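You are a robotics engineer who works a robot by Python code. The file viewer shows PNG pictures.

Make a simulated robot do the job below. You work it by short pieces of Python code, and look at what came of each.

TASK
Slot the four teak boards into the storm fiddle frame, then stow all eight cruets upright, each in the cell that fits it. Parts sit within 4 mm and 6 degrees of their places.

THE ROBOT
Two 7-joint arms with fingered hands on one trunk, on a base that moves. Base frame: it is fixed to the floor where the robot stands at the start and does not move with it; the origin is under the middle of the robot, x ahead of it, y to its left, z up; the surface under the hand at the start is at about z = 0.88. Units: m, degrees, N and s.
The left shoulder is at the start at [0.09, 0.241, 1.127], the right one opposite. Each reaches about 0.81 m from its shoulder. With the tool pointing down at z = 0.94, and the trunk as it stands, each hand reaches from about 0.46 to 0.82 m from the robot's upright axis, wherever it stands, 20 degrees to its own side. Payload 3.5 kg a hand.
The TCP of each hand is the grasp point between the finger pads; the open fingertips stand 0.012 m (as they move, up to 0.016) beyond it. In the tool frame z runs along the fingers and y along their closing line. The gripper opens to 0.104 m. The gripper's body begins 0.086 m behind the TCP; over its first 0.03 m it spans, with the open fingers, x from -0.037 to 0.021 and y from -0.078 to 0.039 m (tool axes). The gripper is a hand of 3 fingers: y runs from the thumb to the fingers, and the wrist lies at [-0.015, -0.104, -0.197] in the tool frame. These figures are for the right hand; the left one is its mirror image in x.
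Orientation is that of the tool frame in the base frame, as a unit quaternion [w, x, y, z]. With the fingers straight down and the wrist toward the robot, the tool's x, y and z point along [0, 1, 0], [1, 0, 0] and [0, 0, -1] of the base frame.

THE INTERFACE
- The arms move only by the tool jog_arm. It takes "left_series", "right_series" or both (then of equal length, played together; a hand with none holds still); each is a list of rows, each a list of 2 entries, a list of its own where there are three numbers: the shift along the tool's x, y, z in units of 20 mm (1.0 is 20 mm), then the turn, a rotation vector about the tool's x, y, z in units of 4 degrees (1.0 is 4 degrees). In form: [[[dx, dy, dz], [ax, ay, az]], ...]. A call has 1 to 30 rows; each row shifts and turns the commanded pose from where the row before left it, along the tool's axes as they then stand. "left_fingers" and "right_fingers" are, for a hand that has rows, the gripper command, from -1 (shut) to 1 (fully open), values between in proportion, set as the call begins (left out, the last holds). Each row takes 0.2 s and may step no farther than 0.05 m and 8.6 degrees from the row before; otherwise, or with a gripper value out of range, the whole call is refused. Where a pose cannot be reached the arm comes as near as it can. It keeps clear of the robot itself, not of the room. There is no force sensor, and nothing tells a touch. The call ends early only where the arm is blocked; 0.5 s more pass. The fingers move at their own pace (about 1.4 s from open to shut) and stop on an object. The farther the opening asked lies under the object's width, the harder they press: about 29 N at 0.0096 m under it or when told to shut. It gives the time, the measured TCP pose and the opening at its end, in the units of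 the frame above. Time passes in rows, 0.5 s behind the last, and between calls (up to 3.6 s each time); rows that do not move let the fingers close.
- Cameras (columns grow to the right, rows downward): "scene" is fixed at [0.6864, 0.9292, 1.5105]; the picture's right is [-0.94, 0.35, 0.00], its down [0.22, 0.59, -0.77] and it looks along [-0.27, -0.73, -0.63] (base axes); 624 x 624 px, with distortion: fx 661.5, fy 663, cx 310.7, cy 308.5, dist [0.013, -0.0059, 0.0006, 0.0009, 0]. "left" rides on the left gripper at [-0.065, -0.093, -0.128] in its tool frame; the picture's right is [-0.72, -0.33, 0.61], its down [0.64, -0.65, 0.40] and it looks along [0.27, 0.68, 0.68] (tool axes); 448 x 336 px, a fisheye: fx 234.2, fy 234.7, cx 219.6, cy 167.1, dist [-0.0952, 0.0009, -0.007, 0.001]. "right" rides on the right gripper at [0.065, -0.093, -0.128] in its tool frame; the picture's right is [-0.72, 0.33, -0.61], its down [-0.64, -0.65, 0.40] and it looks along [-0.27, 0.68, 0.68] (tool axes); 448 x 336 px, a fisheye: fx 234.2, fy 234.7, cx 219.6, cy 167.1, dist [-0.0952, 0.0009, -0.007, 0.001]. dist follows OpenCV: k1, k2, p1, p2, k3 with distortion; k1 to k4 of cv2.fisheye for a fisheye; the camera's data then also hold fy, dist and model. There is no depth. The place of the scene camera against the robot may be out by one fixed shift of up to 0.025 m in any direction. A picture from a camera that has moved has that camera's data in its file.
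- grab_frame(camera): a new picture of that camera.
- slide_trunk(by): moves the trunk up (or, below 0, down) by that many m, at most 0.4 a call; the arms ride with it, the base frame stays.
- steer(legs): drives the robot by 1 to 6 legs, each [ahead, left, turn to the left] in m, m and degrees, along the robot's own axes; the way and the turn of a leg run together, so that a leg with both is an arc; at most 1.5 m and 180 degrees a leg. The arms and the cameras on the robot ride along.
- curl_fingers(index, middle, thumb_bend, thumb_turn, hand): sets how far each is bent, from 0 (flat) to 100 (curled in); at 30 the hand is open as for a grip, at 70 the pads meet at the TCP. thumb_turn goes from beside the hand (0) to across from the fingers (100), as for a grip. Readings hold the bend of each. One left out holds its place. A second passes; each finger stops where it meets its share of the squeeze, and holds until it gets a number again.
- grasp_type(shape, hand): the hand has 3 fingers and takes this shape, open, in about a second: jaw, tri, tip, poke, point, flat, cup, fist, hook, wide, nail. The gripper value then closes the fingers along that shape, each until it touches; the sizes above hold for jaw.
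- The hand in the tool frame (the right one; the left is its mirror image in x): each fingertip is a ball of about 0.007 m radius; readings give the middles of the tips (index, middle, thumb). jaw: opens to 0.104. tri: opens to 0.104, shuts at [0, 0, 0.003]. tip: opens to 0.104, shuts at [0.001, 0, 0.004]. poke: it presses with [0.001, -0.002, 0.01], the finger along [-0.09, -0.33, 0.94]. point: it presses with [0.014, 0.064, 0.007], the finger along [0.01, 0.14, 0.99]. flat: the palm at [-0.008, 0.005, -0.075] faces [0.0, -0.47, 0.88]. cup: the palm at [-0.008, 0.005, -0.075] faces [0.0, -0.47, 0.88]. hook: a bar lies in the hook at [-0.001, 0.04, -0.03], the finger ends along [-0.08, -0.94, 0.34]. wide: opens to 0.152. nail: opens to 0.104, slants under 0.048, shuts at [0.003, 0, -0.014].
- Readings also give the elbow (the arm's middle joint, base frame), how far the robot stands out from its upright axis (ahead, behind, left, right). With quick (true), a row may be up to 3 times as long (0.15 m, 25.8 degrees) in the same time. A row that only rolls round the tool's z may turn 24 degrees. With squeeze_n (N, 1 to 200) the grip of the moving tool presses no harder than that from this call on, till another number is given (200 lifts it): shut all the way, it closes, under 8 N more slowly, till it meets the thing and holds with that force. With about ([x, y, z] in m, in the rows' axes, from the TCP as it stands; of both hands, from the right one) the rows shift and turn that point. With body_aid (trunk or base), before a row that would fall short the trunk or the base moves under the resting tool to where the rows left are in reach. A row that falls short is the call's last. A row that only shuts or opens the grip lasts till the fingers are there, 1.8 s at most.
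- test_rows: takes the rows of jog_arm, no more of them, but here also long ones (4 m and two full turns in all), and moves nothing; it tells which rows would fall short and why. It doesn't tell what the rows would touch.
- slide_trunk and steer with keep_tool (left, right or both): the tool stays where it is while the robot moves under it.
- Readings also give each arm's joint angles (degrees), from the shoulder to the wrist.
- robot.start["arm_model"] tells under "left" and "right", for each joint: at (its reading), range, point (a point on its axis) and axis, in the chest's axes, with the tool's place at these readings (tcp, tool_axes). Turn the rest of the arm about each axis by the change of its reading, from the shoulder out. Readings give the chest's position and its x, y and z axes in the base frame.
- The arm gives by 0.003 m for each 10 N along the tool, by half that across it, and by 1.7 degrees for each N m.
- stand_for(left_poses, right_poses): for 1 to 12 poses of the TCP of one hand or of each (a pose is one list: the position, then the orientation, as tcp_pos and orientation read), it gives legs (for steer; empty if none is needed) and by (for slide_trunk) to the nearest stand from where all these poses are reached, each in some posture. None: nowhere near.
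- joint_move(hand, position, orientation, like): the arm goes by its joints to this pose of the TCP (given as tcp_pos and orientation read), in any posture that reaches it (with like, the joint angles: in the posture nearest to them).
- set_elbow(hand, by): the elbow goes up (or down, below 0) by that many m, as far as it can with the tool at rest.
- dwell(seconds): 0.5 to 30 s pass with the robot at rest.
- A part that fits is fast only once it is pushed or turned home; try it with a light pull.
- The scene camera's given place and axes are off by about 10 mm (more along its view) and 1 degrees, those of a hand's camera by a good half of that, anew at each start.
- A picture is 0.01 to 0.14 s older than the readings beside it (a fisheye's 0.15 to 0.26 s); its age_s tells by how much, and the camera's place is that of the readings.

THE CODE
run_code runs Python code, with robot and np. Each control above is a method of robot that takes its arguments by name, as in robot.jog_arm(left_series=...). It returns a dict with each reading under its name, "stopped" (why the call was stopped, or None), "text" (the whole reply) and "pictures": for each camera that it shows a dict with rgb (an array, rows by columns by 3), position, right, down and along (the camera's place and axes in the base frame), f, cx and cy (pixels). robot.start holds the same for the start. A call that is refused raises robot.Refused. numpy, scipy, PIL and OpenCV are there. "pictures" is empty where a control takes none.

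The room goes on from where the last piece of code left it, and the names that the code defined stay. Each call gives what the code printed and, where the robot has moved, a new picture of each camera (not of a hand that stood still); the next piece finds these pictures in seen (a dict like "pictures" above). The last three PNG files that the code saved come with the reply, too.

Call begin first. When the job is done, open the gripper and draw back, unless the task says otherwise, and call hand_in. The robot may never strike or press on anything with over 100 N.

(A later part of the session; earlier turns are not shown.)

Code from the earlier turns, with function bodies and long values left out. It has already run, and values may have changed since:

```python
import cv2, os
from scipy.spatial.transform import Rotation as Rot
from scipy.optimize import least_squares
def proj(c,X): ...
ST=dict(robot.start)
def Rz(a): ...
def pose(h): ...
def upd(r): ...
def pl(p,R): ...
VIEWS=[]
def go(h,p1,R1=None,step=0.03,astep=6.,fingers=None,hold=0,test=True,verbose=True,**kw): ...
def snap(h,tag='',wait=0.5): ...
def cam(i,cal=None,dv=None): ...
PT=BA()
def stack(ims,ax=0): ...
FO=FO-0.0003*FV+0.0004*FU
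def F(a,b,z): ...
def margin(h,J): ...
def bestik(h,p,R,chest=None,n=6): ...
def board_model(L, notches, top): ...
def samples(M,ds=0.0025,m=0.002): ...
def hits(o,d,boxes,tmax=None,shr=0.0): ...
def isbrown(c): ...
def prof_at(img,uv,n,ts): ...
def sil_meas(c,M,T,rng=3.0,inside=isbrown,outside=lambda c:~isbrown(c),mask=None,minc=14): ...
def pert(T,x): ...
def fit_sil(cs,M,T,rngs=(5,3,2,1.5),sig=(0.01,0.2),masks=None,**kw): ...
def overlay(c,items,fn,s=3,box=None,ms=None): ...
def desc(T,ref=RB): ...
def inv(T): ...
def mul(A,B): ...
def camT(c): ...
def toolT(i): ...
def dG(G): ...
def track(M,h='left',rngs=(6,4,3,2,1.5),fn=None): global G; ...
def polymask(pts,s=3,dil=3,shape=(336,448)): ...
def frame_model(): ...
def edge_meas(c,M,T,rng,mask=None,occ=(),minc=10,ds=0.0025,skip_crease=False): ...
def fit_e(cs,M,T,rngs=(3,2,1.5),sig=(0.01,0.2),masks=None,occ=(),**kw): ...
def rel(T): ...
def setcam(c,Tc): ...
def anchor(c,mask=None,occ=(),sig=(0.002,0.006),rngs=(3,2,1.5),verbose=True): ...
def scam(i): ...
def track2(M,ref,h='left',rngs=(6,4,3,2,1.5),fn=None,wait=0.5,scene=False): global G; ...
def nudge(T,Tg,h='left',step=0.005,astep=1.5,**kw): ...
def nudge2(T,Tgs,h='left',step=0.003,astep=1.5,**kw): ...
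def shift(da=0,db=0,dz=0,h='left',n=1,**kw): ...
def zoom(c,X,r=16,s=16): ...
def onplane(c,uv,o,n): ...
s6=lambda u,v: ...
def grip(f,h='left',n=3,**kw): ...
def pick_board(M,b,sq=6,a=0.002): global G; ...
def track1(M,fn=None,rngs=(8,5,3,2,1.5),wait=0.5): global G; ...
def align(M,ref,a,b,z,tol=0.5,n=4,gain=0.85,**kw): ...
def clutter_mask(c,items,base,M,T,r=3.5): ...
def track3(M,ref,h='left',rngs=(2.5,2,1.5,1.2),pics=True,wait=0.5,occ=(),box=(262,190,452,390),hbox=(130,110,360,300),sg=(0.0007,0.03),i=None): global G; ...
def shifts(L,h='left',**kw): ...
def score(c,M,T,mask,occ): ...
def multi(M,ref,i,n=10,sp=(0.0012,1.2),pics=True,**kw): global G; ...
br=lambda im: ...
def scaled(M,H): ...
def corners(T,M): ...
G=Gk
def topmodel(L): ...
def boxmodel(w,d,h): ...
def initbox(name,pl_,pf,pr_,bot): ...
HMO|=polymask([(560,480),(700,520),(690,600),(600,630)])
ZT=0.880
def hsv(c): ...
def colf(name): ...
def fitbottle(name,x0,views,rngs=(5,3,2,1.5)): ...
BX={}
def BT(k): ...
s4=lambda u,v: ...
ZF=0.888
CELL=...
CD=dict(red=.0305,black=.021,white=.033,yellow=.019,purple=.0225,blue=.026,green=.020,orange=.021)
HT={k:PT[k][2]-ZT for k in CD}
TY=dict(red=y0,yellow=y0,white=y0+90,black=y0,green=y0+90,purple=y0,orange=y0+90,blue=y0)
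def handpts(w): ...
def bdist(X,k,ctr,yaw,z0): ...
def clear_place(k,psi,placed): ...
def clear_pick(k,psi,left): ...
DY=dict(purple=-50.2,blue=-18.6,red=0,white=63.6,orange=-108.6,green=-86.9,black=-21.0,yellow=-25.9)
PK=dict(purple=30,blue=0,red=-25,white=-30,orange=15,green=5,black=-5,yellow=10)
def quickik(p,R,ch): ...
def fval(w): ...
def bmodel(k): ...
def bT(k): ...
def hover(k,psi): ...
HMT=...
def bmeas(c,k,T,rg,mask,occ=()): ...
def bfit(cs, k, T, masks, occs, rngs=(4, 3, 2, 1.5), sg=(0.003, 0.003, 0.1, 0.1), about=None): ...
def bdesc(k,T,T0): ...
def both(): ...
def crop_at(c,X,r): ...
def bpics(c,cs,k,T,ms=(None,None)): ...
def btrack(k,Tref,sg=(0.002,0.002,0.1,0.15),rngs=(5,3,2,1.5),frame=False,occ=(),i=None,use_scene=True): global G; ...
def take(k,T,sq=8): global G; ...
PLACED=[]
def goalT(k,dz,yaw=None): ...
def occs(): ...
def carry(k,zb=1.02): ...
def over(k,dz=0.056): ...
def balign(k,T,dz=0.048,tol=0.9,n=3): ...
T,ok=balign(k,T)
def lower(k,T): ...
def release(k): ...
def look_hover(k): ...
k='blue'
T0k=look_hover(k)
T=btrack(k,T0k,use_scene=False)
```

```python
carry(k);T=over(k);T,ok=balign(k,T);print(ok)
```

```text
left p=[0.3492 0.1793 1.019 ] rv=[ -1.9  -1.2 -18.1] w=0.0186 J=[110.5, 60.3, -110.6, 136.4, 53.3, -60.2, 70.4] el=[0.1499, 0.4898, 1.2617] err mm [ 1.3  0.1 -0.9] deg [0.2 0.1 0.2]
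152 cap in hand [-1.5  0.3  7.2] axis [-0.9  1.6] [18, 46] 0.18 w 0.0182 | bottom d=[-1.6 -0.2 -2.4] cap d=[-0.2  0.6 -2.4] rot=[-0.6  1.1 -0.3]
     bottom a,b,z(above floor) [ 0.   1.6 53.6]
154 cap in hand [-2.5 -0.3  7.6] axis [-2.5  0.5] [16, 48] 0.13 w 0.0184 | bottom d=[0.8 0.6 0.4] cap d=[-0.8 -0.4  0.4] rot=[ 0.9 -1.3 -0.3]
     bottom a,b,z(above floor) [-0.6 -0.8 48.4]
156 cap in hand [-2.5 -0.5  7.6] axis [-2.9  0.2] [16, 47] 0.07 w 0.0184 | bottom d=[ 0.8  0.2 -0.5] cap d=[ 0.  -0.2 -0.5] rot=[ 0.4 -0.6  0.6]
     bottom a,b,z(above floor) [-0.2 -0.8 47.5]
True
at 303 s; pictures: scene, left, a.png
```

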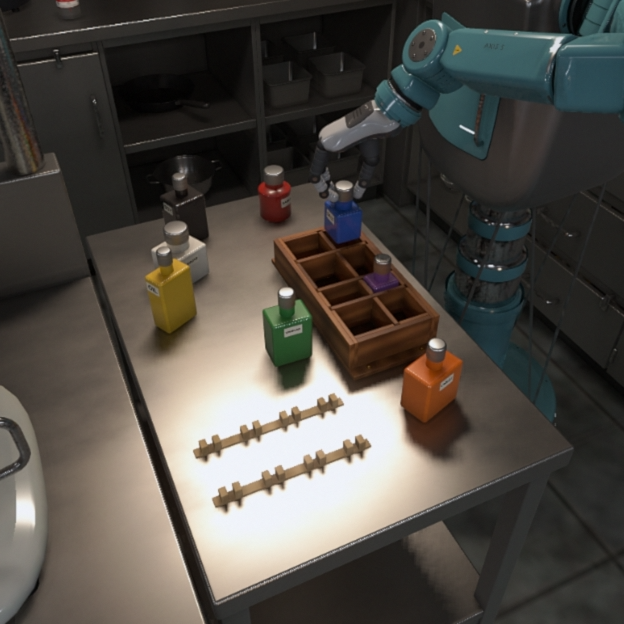

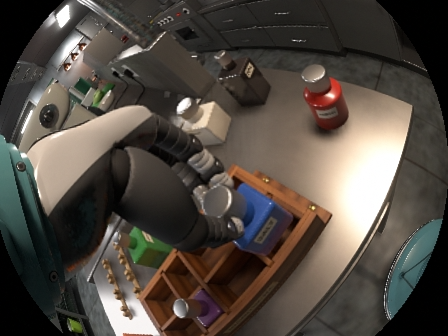

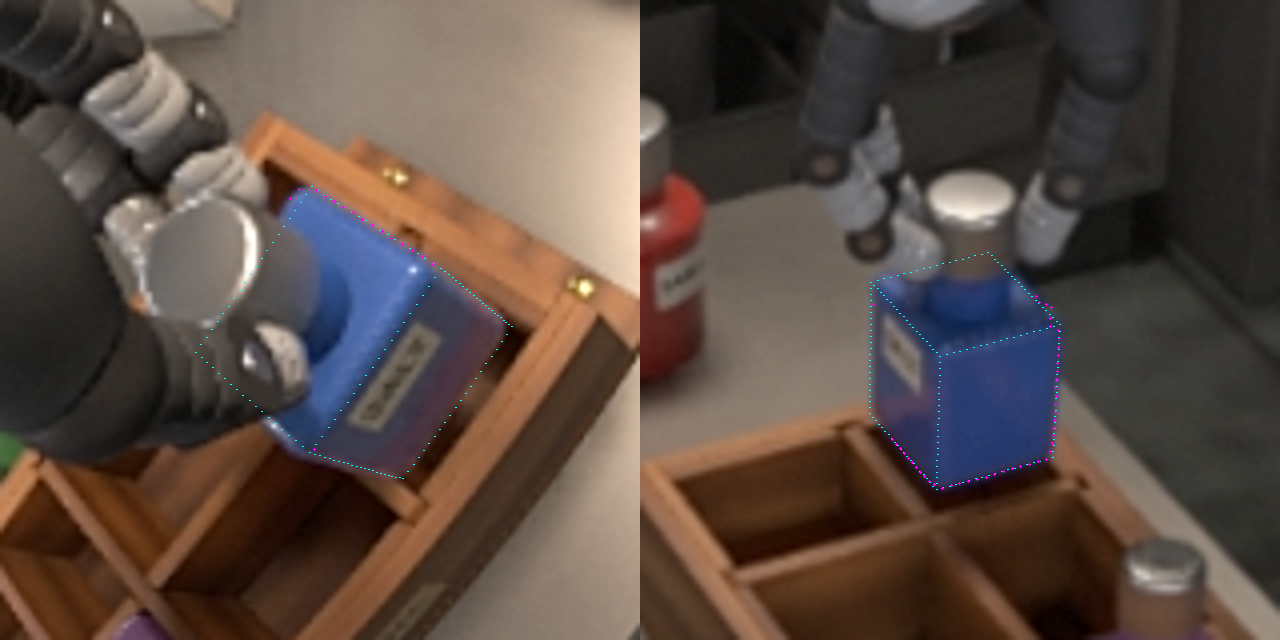

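```python
T=lower(k,T)
```

```text
158 cap in hand [-1.8 -0.6  5.7] axis [-0.   0.5] [38, 24] 0.14 w 0.0184 | bottom d=[-1.5 -1.9  2. ] cap d=[-0.8  0.8  2. ] rot=[-2.3  0.6 -1.3]
     bottom a,b,z(above floor) [ 1.8  1.7 37. ]
Traceback (most recent call last):
  File "code75", line 2, in <module>
    T=lower(k,T)
  File "code72", line 8, in lower
    assert e[2]<38 and tilt<2.5,(e,tilt)
           ^^^^^^^^^^^^^^^^^^^^
AssertionError: (array([ 1.8   ,  1.6724, 37.0144]), np.float64(2.87940921001817))
at 305 s; pictures: scene, left, a.png
```

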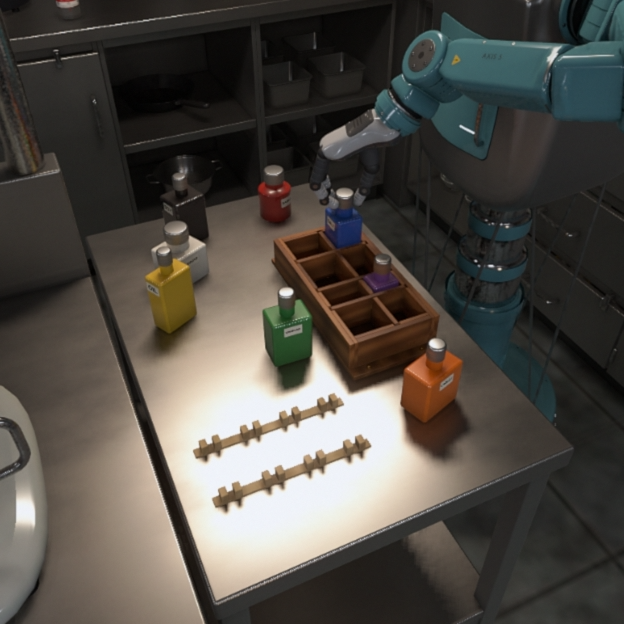

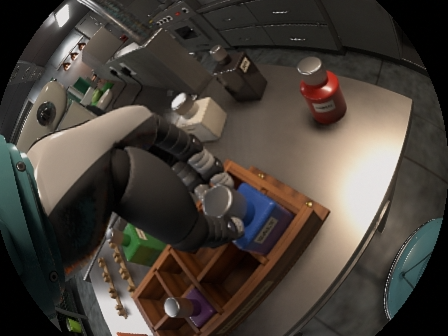

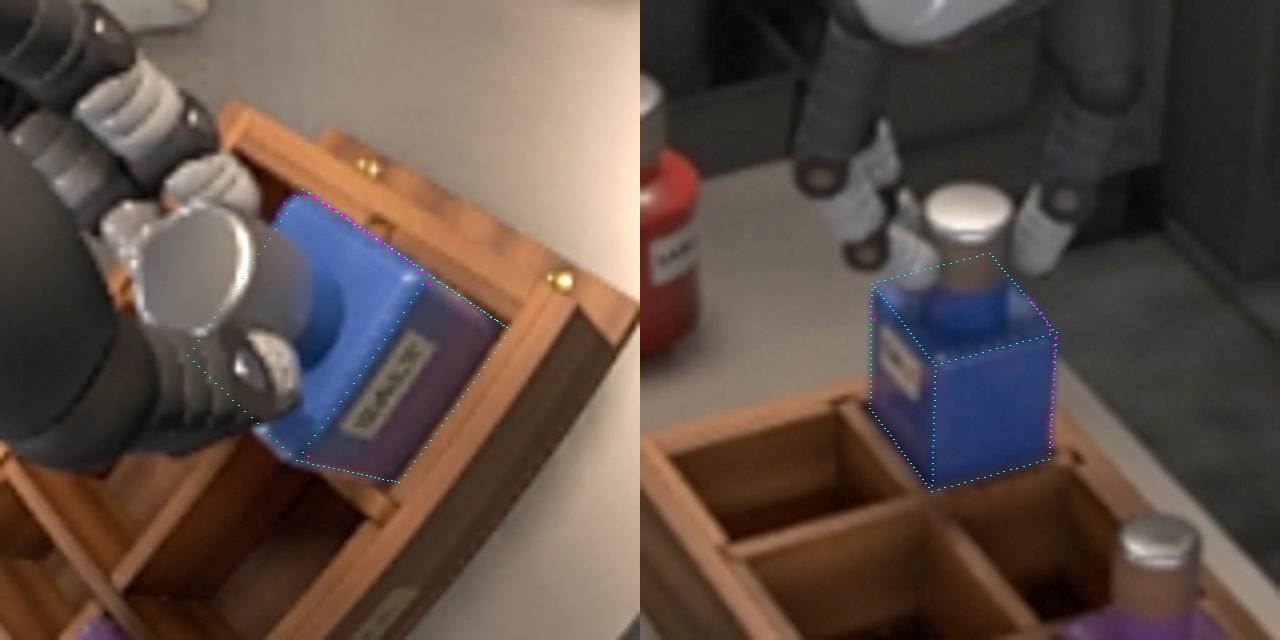

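```python
def moved(i0,i1,k,G_):
    c=cam(i0);Tt=toolT(i0);T_=mul(Tt,G_);out=[]
    w,d,h=BX[k][3:6];o=T_[1].T@(c['position']-T_[0])
    pts={'cap':[0,0,HT[k]]}
    cand=[np.array([sx*w/2,0,h-0.012]) for sx in(-1,1)]+[np.array([0,sy*d/2,h-0.012]) for sy in(-1,1)]
    pts['face']=max(cand,key=lambda q:(q[:2]/np.linalg.norm(q[:2]))@o[:2]) if k!='red' else np.r_[o[:2]/np.linalg.norm(o[:2])*w/2,h-.008]
    a=cv2.resize(VIEWS[i0]['rgb'],None,fx=4,fy=4,interpolation=cv2.INTER_CUBIC);b=cv2.resize(VIEWS[i1]['rgb'],None,fx=4,fy=4,interpolation=cv2.INTER_CUBIC)
    for nm,q in pts.items():
        u,v=(proj(c,T_[0]+T_[1]@np.array(q))[0]*4).round().astype(int);r=56 if nm=='cap' else 44
        m=cv2.matchTemplate(b[v-r-28:v+r+28,u-r-28:u+r+28],a[v-r:v+r,u-r:u+r],cv2.TM_CCOEFF_NORMED);_,mx,_,loc=cv2.minMaxLoc(m)
        out.append((nm,(loc[0]-28)/4,(loc[1]-28)/4,round(mx,2)))
    return out
print(moved(156,158,k,G),moved(150,156,k,G))
bx=(180,160,310,275)
stack([overlay(cam(156),[],None,5,bx),overlay(cam(158),[],None,5,bx)],1).save('a.png')
```

```text
[('cap', 0.25, -0.25, 0.98), ('face', 0.25, 0.0, 0.99)] [('cap', -0.75, -0.25, 0.73), ('face', 0.25, 0.25, 0.69)]
at 305 s; pictures: a.png
```

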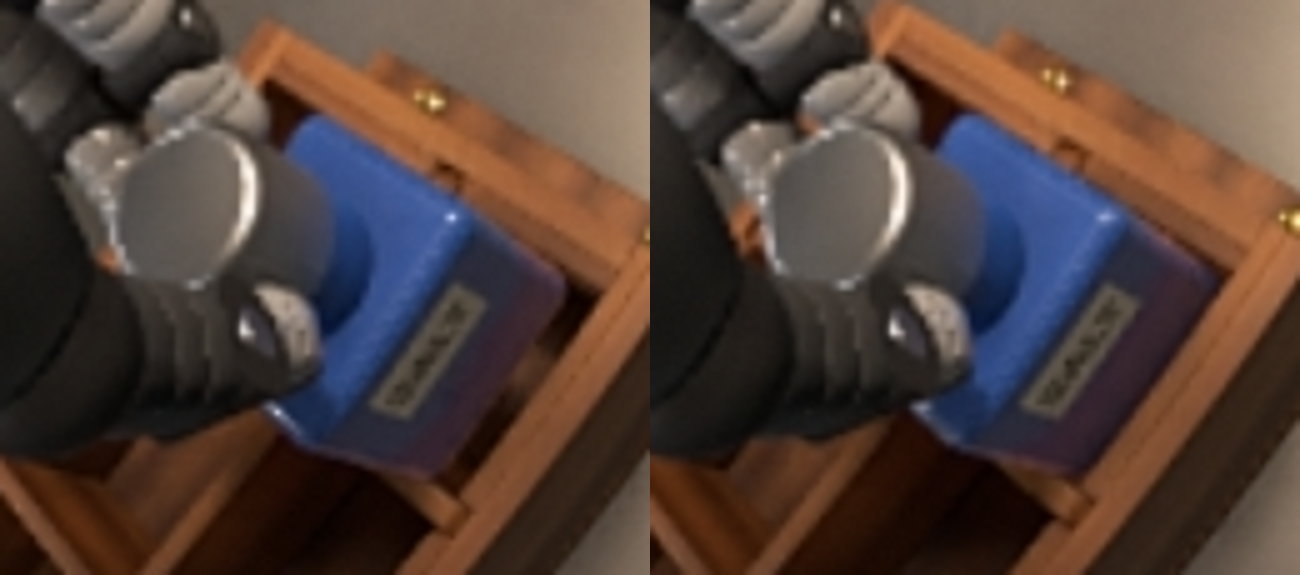

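```python
def bpose(k,i):
    c=cam(i);Tt=toolT(i);T=mul(Tt,G)
    Mb=dict(boxes=bmodel(k)['boxes']+[(np.array([-CD[k]/2,-CD[k]/2,0]),np.array([CD[k]/2,CD[k]/2,HT[k]]))])
    c2,m=anchor(c,HMT,[(Mb,T)]+occs(),sig=(0.0004,0.001),verbose=False);T=mul(mul(camT(c2),inv(camT(c))),T)
    e=rel(T)-[CELL[k][0]*1000,CELL[k][1]*1000,(ZF-FO[2])*1000];bpics(c2,scam(i+1),k,T);return T,e
def lower2(k,z):
    i0=len(VIEWS)-2
    shifts([(0,0,-(z-9),6)]);i=both();T,e=bpose(k,i);mv=moved(i0,i,k,G);print(e.round(1),mv)
    assert np.hypot(*mv[0][1:3])<1.6,mv
    shifts([(0,0,-(e[2]-0.3),4)]);i2=both();T,e=bpose(k,i2);print(e.round(1),moved(i,i2,k,G));return T
def lower(k,T):
    i0=len(VIEWS)-2;e=(rel(T)-[CELL[k][0]*1000,CELL[k][1]*1000,(ZF-FO[2])*1000])
    shifts([(-0.7*e[0],-0.7*e[1],-1,1),(0,0,-(e[2]-1-36),4)])
    i=both();T,e=bpose(k,i);mv=moved(i0,i,k,G);print(e.round(1),mv)
    assert max(np.hypot(*m[1:3]) for m in mv)<1.3 and e[2]<38,mv
    return lower2(k,e[2])
G=(G[0]+[0,0,0.0008],G[1])
T=lower2(k,36)
```

```text
[2.2 2.  9.1] [('cap', 0.0, 0.0, 1.0), ('face', 0.0, 0.25, 0.51)]
[2.3 1.9 0.5] [('cap', 0.0, 0.0, 1.0), ('face', -0.5, -7.0, 0.77)]
at 308 s; pictures: scene, left, a.png
```

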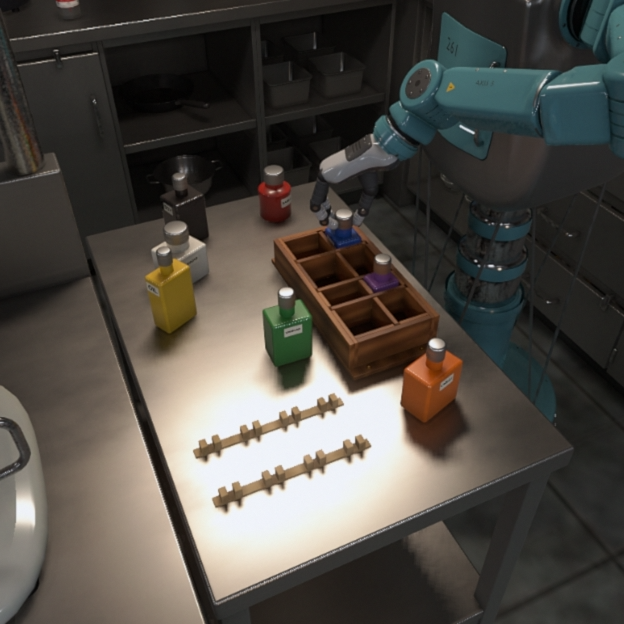

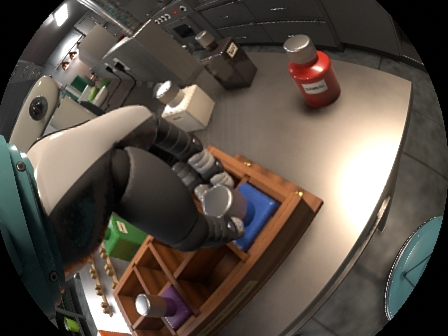

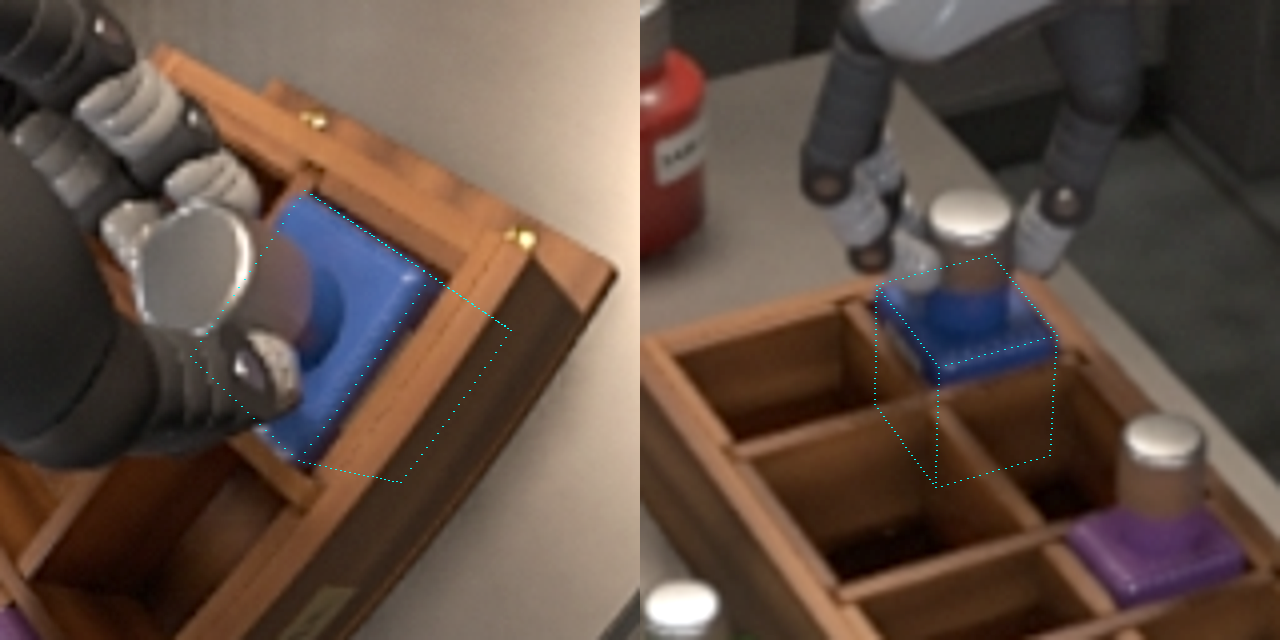

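```python
release(k)
def cyl_pts(o,r,h,ch=0.004):
    ph=np.arctan2(o[1],o[0]);d=np.hypot(o[0],o[1]);al=np.arccos(min(1,r/d));Pn=[];D=[];N=[]
    for s_ in(-1,1):
        t=ph+s_*al;u=np.array([np.cos(t),np.sin(t),0])
        for z in np.arange(ch+.001,h-ch,0.0025): Pn.append(u*r+[0,0,z]);D.append([0,0,1.]);N.append(u)
    for t in np.arange(ph-al+.15,ph+al-.15,0.1):
        u=np.array([np.cos(t),np.sin(t),0]);Pn.append(u*r);D.append([-u[1],u[0],0]);N.append(u+[0,0,-1])
    for t in np.arange(ph+al+.15,ph+2*np.pi-al-.15,0.1):
        u=np.array([np.cos(t),np.sin(t),0]);Pn.append(u*r+[0,0,h]);D.append([-u[1],u[0],0]);N.append(u+[0,0,1])
    return np.array(Pn),np.array(D),np.array(N)
def col_search(c,T,Pn,D,nn,rng,inside,mask,minc=14):
    p,R=T;X=p+Pn@R.T;uv=proj(c,X);t=proj(c,X+D@R.T*1e-4)-uv;t/=np.linalg.norm(t,axis=1)[:,None]
    n=np.stack([-t[:,1],t[:,0]],1);n*=np.sign(np.sum(n*(proj(c,X+nn@R.T*1e-4)-uv),1))[:,None]
    ts=np.arange(-rng-2,rng+2.01,0.25);pr=prof_at(c['rgb'].astype(float),uv,n,ts);out=[];H,W=c['rgb'].shape[:2]
    for j_ in range(len(uv)):
        if not(2<uv[j_,0]<W-3 and 2<uv[j_,1]<H-3): continue
        if mask is not None and mask[int(uv[j_,1]),int(uv[j_,0])]: continue
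        q=pr[j_];ok=inside(q[:-14])&~inside(q[14:])
        if (np.linalg.norm(q[14:]-q[:-14],axis=1)*ok).max()<minc: continue
        j=int(np.argmax(np.linalg.norm(q[10:-4]-q[4:-10],axis=1)*ok));a,b=q[j],q[j+14]
        if b.max()<6: continue
        al=(q[j:j+15]-a)@(b-a)/((b-a)@(b-a));out.append((Pn[j_],uv[j_]+(ts[j]+3.5*(1-np.trapezoid(np.clip(al,0,1))/14))*n[j_],n[j_]))
    return [np.array(x) for x in zip(*out)] if out else None
x=np.array([*PT['red'][:2],0.0265,0.046,0.0])
for rg in (4,3,2,1.5):
    T_=(np.array([x[0],x[1],ZT+x[4]]),np.eye(3));ms=[]
    for v in (0,5,6,11,12,141,145,156,160,162):
        c=cam(v);m=col_search(c,T_,*cyl_pts(c['position']-T_[0],x[2],x[3]),rg,colf('red'),None if v==0 else HMO)
        if m: ms.append((c,m[0]/[x[2],x[2],x[3]],m[1],m[2]))
    s=least_squares(lambda y:np.concatenate([np.sum((proj(c,np.array([y[0],y[1],ZT+y[4]])+u*[y[2],y[2],y[3]])-uv)*n,1)/.4 for c,u,uv,n in ms]),x,loss='cauchy',x_scale=1e-3);x=s.x
print(x,len(s.fun),np.median(np.abs(s.fun))*.4);RC=x.copy()
BX['red'][:2]=x[:2];BX['red'][3:6]=[2*x[2],2*x[2],x[3]+x[4]]
_bm,_bmeas=bmodel,bmeas
def bmodel(k):
    if k!='red': return _bm(k)
    r=RC[2];ts=np.linspace(0,2*np.pi,25);E=[]
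    for z in(RC[4],RC[3]+RC[4]): E+=[(np.array([r*np.cos(a),r*np.sin(a),z]),np.array([r*np.cos(b),r*np.sin(b),z])) for a,b in zip(ts[:-1],ts[1:])]
    q=r*0.85;return dict(E=E,boxes=[(np.array([-q,-q,0]),np.array([q,q,RC[3]+RC[4]]))])
def bmeas(c,k,T,rg,mask,occ=()):
    if k!='red': return _bmeas(c,k,T,rg,mask,occ)
    Pn,D,N=cyl_pts(T[1].T@(c['position']-T[0]),RC[2],RC[3]);Pn=Pn+[0,0,RC[4]]
    X=T[0]+Pn@T[1].T;ok=np.ones(len(X),bool)
    cap=dict(boxes=[(np.array([-CD[k]/2,-CD[k]/2,BX[k][5]+.004]),np.array([CD[k]/2,CD[k]/2,HT[k]]))])
    for M2,T2 in list(occ)+[(cap,T)]:
        ok&=~hits(T2[1].T@(c['position']-T2[0]),(X-c['position'])@T2[1],M2['boxes'],1.0,-0.001)
    return col_search(c,T,Pn[ok],D[ok],N[ok],rg,colf('red'),mask) if ok.any() else None
k='red';T0k=look_hover(k)
overlay(cam(len(VIEWS)-1),[(bmodel(k),T0k,(0,255,255))],'a.png',5,(150,140,350,310))
```

```text
0.033 [[-0.0079, 0.0261, 0.005], [0.0082, 0.0255, 0.0038], [-0.0002, -0.0266, 0.0049]] [55.0, 56.0, 57.0, 100.0]
[ 0.3996  0.0034  0.0261  0.0531 -0.0023] 663 0.3491218828542967
left p=[0.4014 0.0046 0.9891] rv=[  0.    0.2 -25.2] w=0.0512 J=[104.4, 21.6, -108.7, 110.1, 54.3, -59.4, 77.6] el=[0.2683, 0.3285, 1.2675] err mm [ 1.8  1.2 -2.2] deg [ 0.   0.2 -0.2]
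bottom d=[-0.4 -1.3 -0. ] cap d=[-0.4 -1.3 -0. ] rot=[ 0. -0. -0.] [35] 0.27
at 317 s; pictures: scene, left, a.png
```

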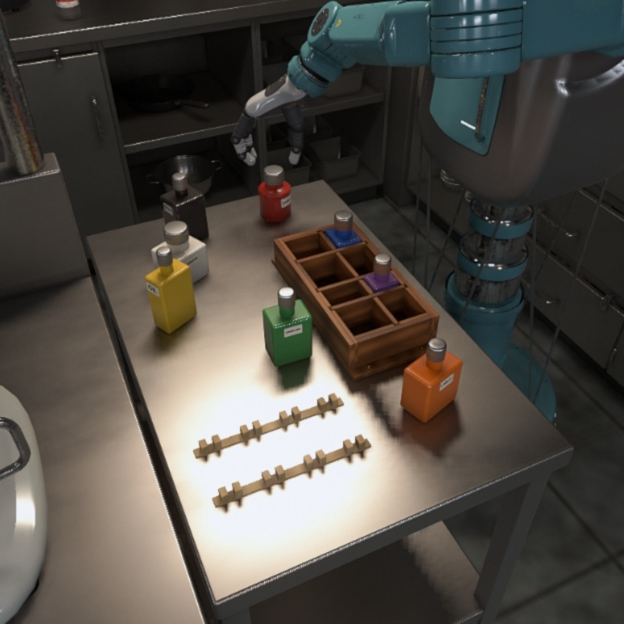

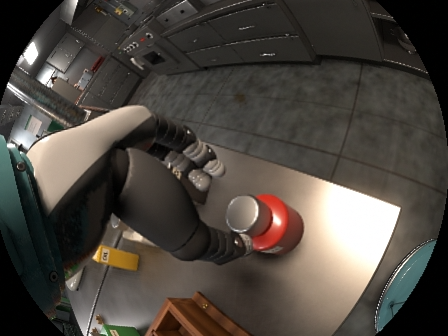

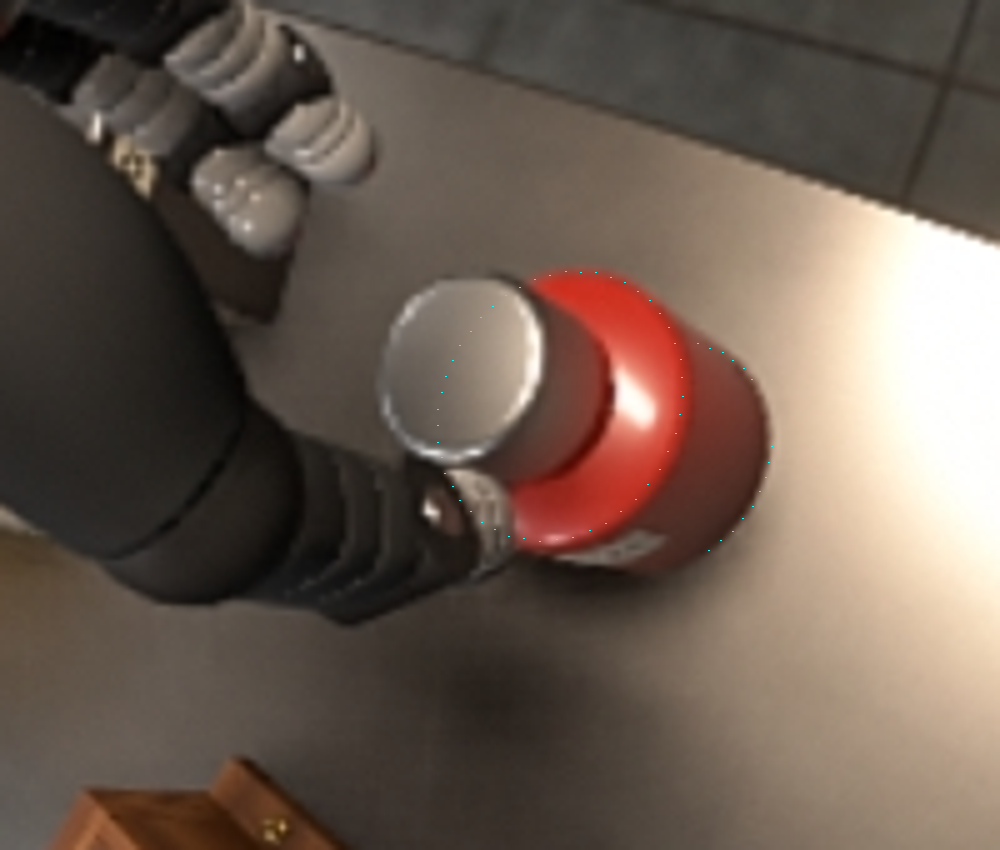

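```python
T=take(k,T0k);ia=len(VIEWS)-2
shift(0,0,15,n=4);T=btrack(k,T0k,sg=(0.001,0.001,0.05,0.01));print(ST['left_fingertips'],moved(ia,ia+2,k,G))
```

```text
left p=[0.3979 0.0024 0.9544] rv=[ -0.1   0.2 -25.2] w=0.0512 J=[101.2, 20.9, -109.6, 109.8, 49.8, -59.4, 79.8] el=[0.2727, 0.3208, 1.2413] err mm [-1.2  0.3 -0.9] deg [0. 0. 0.]
0.0266 [[-0.0079, 0.021, 0.004], [0.0098, 0.0211, 0.004], [-0.0002, -0.0212, 0.0036]] [59.0, 59.0, 60.0, 100.0]
165 cap in hand [-0.1  2.   3.5] axis [-2.8  0.3] [35, 56] 0.23 w 0.0266 | bottom d=[0.6 2.9 0.4] cap d=[-0.5 -0.4  0.3] rot=[ 2.6 -0.9  1.5]
167 cap in hand [-0.1  2.1  4.6] axis [-1.7  2.9] [34, 58] 0.22 w 0.0253 | bottom d=[-0.1  1.4 13.3] cap d=[ 2.3 -1.9 13.2] rot=[2.7 1.9 1.5]
[[-0.0078, 0.0198, 0.0039], [0.0075, 0.0212, 0.0037], [-0.0002, -0.0212, 0.0036]] [('cap', 0.0, 0.0, 0.98), ('face', 0.5, 0.25, 1.0)]
at 324 s; pictures: scene, left, a.png
```

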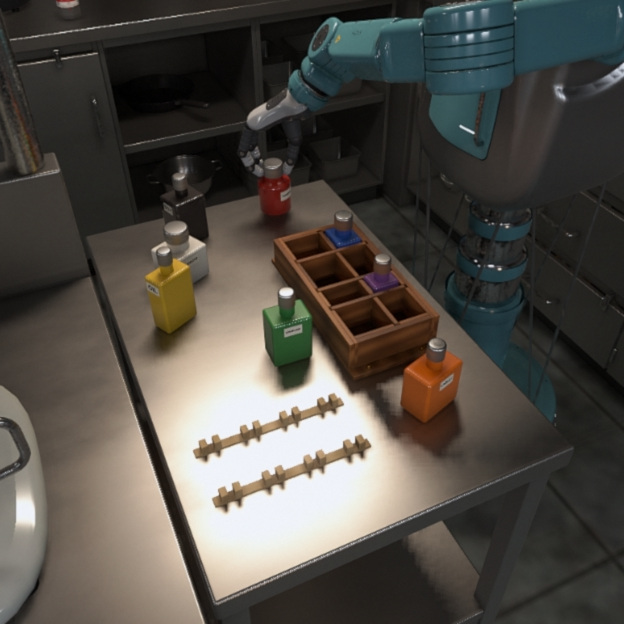

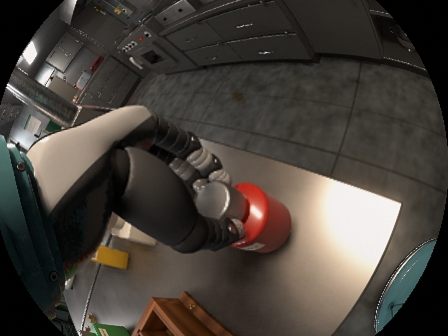

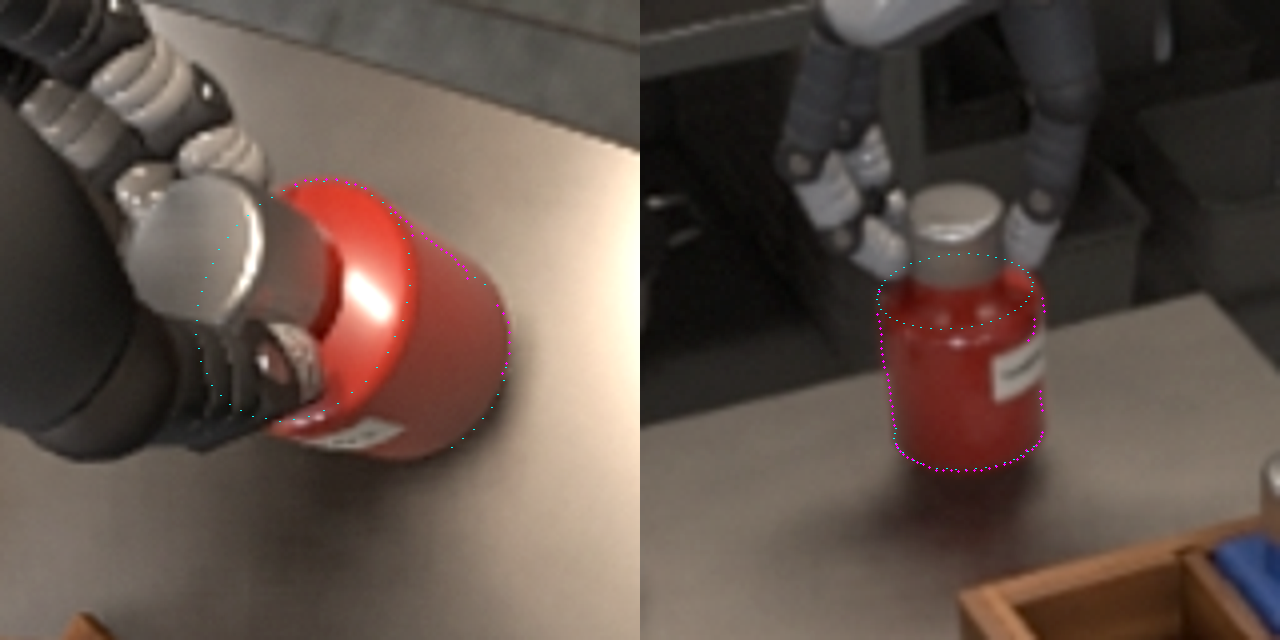

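```python
def standing_G(k,i,T0k):
    T,n,ms,med=bfit([cam(i)],k,T0k,[HMT],[()],sg=(0.003,0.0003,0.003,0.1 if k!='red' else 0.001));print('standing',bdesc(k,T,T0k),n,med)
    return mul(inv(toolT(i)),T)
G=standing_G(k,ia,T0k);Gs=G
def over(k,dz=0.056,sg=(0.001,0.001,0.03,0.05)):
    Tt=mul(goalT(k,dz),inv(G));go('left',*Tt,step=0.015)
    return btrack(k,goalT(k,dz),frame=True,occ=occs(),sg=sg)
def balign(k,T,dz=0.048,tol=0.9,n=3):
    for j in range(n):
        i0=len(VIEWS)-2
        nudge(T,goalT(k,dz),step=0.005,astep=1.5);i=both();mv=moved(i0,i,k,G);Tg=goalT(k,dz)
        if max(np.hypot(*m[1:3]) for m in mv)<0.4: T,e=bpose(k,i);print(e.round(1),bdesc(k,T,Tg),mv)
        else: print(mv);T=btrack(k,Tg,frame=True,occ=occs(),rngs=(3,2,1.5),sg=(0.0007,0.0007,0.02,0.04),i=i)
        rv=np.degrees(Rot.from_matrix(T[1]@Tg[1].T).as_rotvec())
        if np.abs(T[0]-Tg[0])[:2].max()*1000<tol and np.abs(rv).max()<1.3: return T,True
    return T,False
carry(k);T=over(k,sg=(0.001,0.001,0.02,0.001));print(moved(ia,len(VIEWS)-2,k,G));T,ok=balign(k,T);print(ok)
```

```text
standing bottom d=[-0.8  1.2 -0. ] cap d=[-0.8  1.2 -0. ] rot=[0. 0. 0.] [30] 0.31
left p=[0.3932 0.3524 1.0195] rv=[  0.    0.  -25.2] w=0.0259 J=[108.0, 81.3, -105.4, 113.8, 84.6, -49.3, 9.3] el=[0.0561, 0.5378, 1.2398] err mm [ 0.4 -1.6  0.3] deg [ 0.1 -0.   0.2]
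169 cap in hand [0.6 0.8 4.5] axis [ 0.4 -0. ] [39, 56] 0.28 w 0.0259 | bottom d=[-0.2 -1.8  0.5] cap d=[ 0.7 -1.3  0.5] rot=[-0.4  0.8  0.1]
     bottom a,b,z(above floor) [ 1.8  0.4 56.5]
[('cap', 0.75, 0.0, 0.8), ('face', 3.5, -6.25, 0.95)]
[ 0.1  0.9 47.3] bottom d=[-0.9 -0.1 -0.7] cap d=[-0.8  0.  -0.7] rot=[-0.1  0.1 -0.5] [('cap', 0.0, 0.0, 1.0), ('face', 0.0, -0.25, 0.99)]
True
at 333 s; pictures: scene, left, a.png
```

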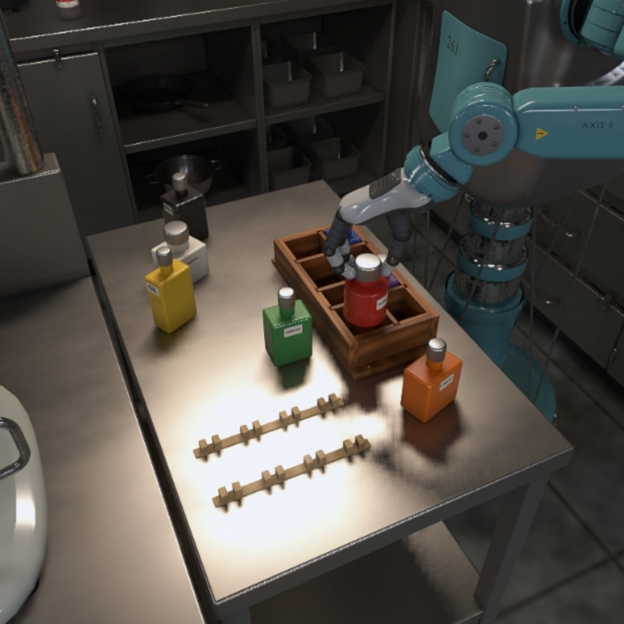

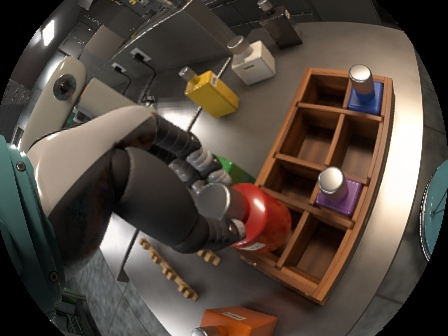

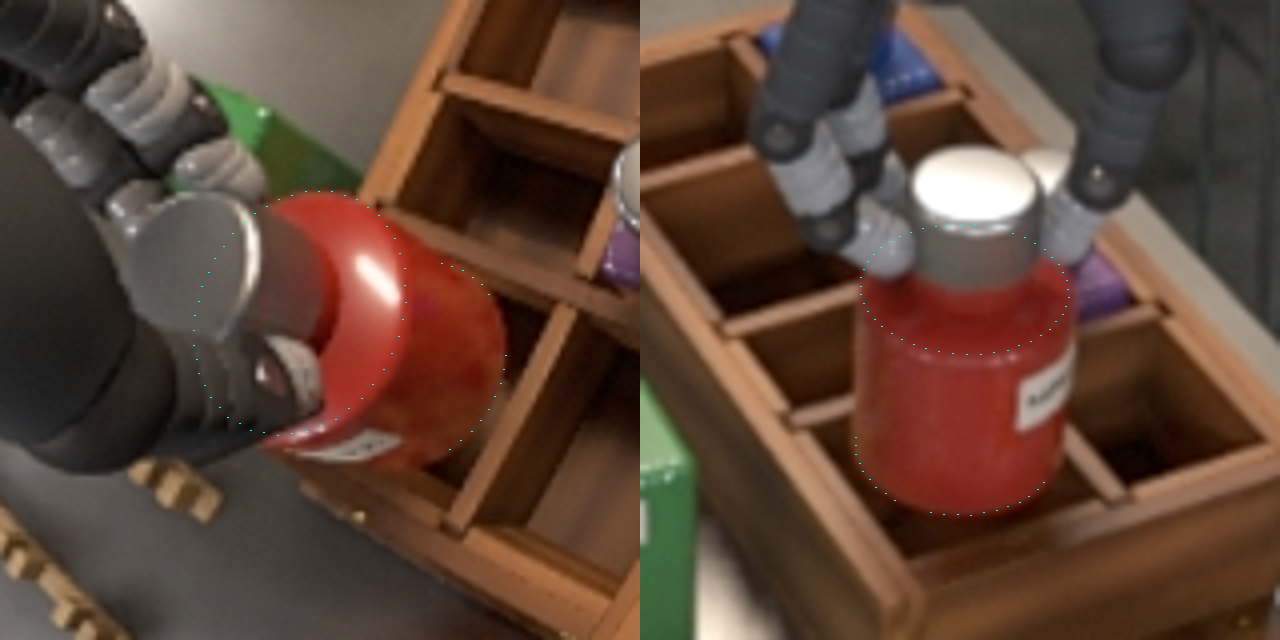

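```python
T=lower(k,T)
release(k)
k='white';T0k=look_hover(k)
overlay(cam(len(VIEWS)-1),[(bmodel(k),T0k,(0,255,255))],'b.png',4,(150,140,350,310))
```

```text
[ 1.  -0.  35.8] [('cap', 0.25, -0.75, 0.98), ('face', -0.25, 0.0, 0.99)]
[-0.  -0.7  9.1] [('cap', 0.0, 0.0, 1.0), ('face', -0.25, -2.0, 0.93)]
[ 0.5 -0.7 -0.8] [('cap', 0.0, 0.0, 1.0), ('face', -0.5, -7.0, 0.81)]
0.04 [[-0.0091, 0.0289, 0.0039], [0.009, 0.0279, 0.0052], [-0.0003, -0.0282, 0.0031]] [53.0, 54.0, 55.0, 100.0]
left p=[0.5884 0.1164 0.9951] rv=[  0.1  -0.1 -29.8] w=0.0547 J=[93.9, 22.7, -95.1, 61.0, 84.1, -47.3, 11.6] el=[0.2698, 0.3303, 1.2202] err mm [ 0.8 -0.8 -1.1] deg [ 0.1 -0.1  0.2]
bottom d=[-0.8 -0.   0.1] cap d=[-0.8 -0.   0.1] rot=[0.  0.  0.4] [124] 0.3
at 348 s; pictures: scene, left, a.png, b.png
```

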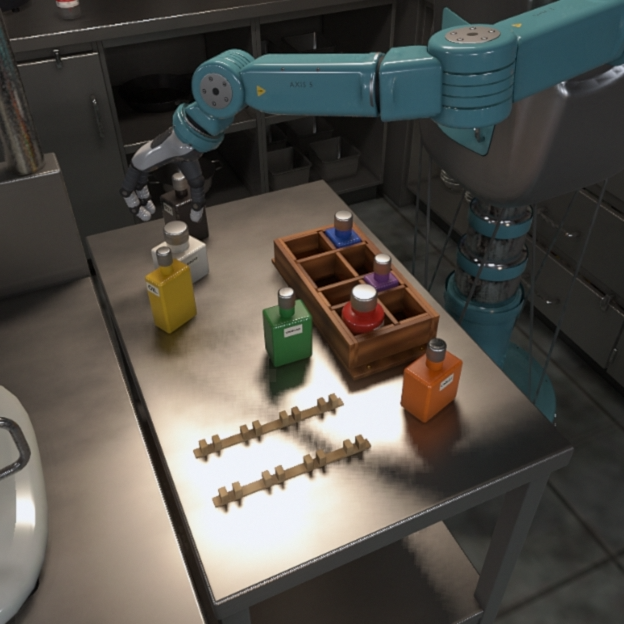

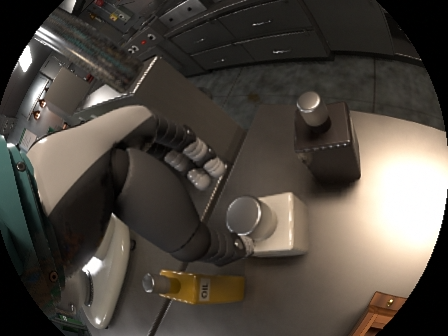

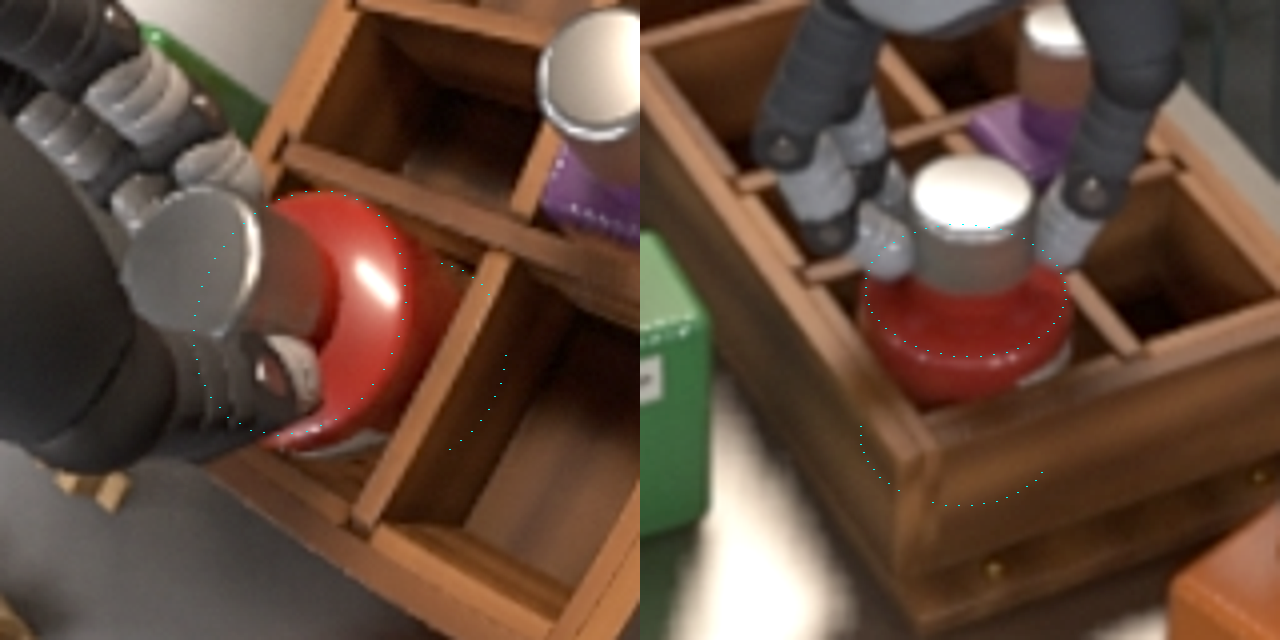

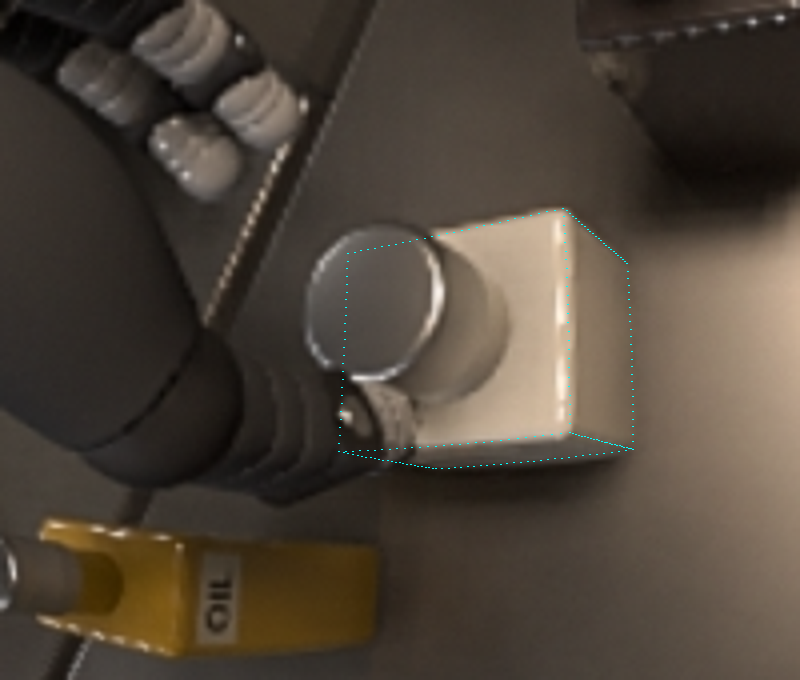

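```python
def take2(k,T0k,sq=8):
    global G
    p,R=pose('left');tgt=np.array([T0k[0][0],T0k[0][1],ZT+HT[k]-0.006])
    go('left',tgt+[0,0,0.015],R,step=0.012,verbose=False);go('left',tgt,R,step=0.008)
    grip(-1,n=5,squeeze_n=sq);upd(robot.dwell(seconds=1.0))
    ia=both();G=standing_G(k,ia,T0k)
    shift(0,0,15,n=4);T=btrack(k,T0k,sg=(0.001,0.001,0.03,0.04),use_scene=False);print(ST['left_fingertips'],moved(ia,ia+2,k,G));return T
T=take2(k,T0k,sq=9)
```

```text
left p=[0.5873 0.1173 0.9609] rv=[  0.1  -0.1 -29.7] w=0.0547 J=[91.3, 22.2, -97.4, 60.1, 83.3, -43.4, 12.0] el=[0.2688, 0.3281, 1.207] err mm [0.5 0.2 0.7] deg [0. 0. 0.]
0.0272 [[-0.0098, 0.0206, 0.0035], [0.0091, 0.0203, 0.0038], [0.0002, -0.0233, 0.0028]] [59.0, 60.0, 59.0, 100.0]
standing bottom d=[-0.4  0.7  0. ] cap d=[-0.5  0.6  0. ] rot=[ 0.  -0.  -0.1] [111] 0.32
182 cap in hand [-0.9 -0.1  5.4] axis [-0.6 -0. ] [114] 0.28 w 0.0269 | bottom d=[ 0.2 -0.4 15.7] cap d=[-0.5 -1.2 15.7] rot=[ 0.6 -0.5 -0.5]
[[-0.0098, 0.0206, 0.0035], [0.0091, 0.0203, 0.0038], [0.0002, -0.0233, 0.0028]] [('cap', 0.25, 0.0, 0.98), ('face', 0.25, -7.0, 0.99)]
at 355 s; pictures: scene, left, a.png
```

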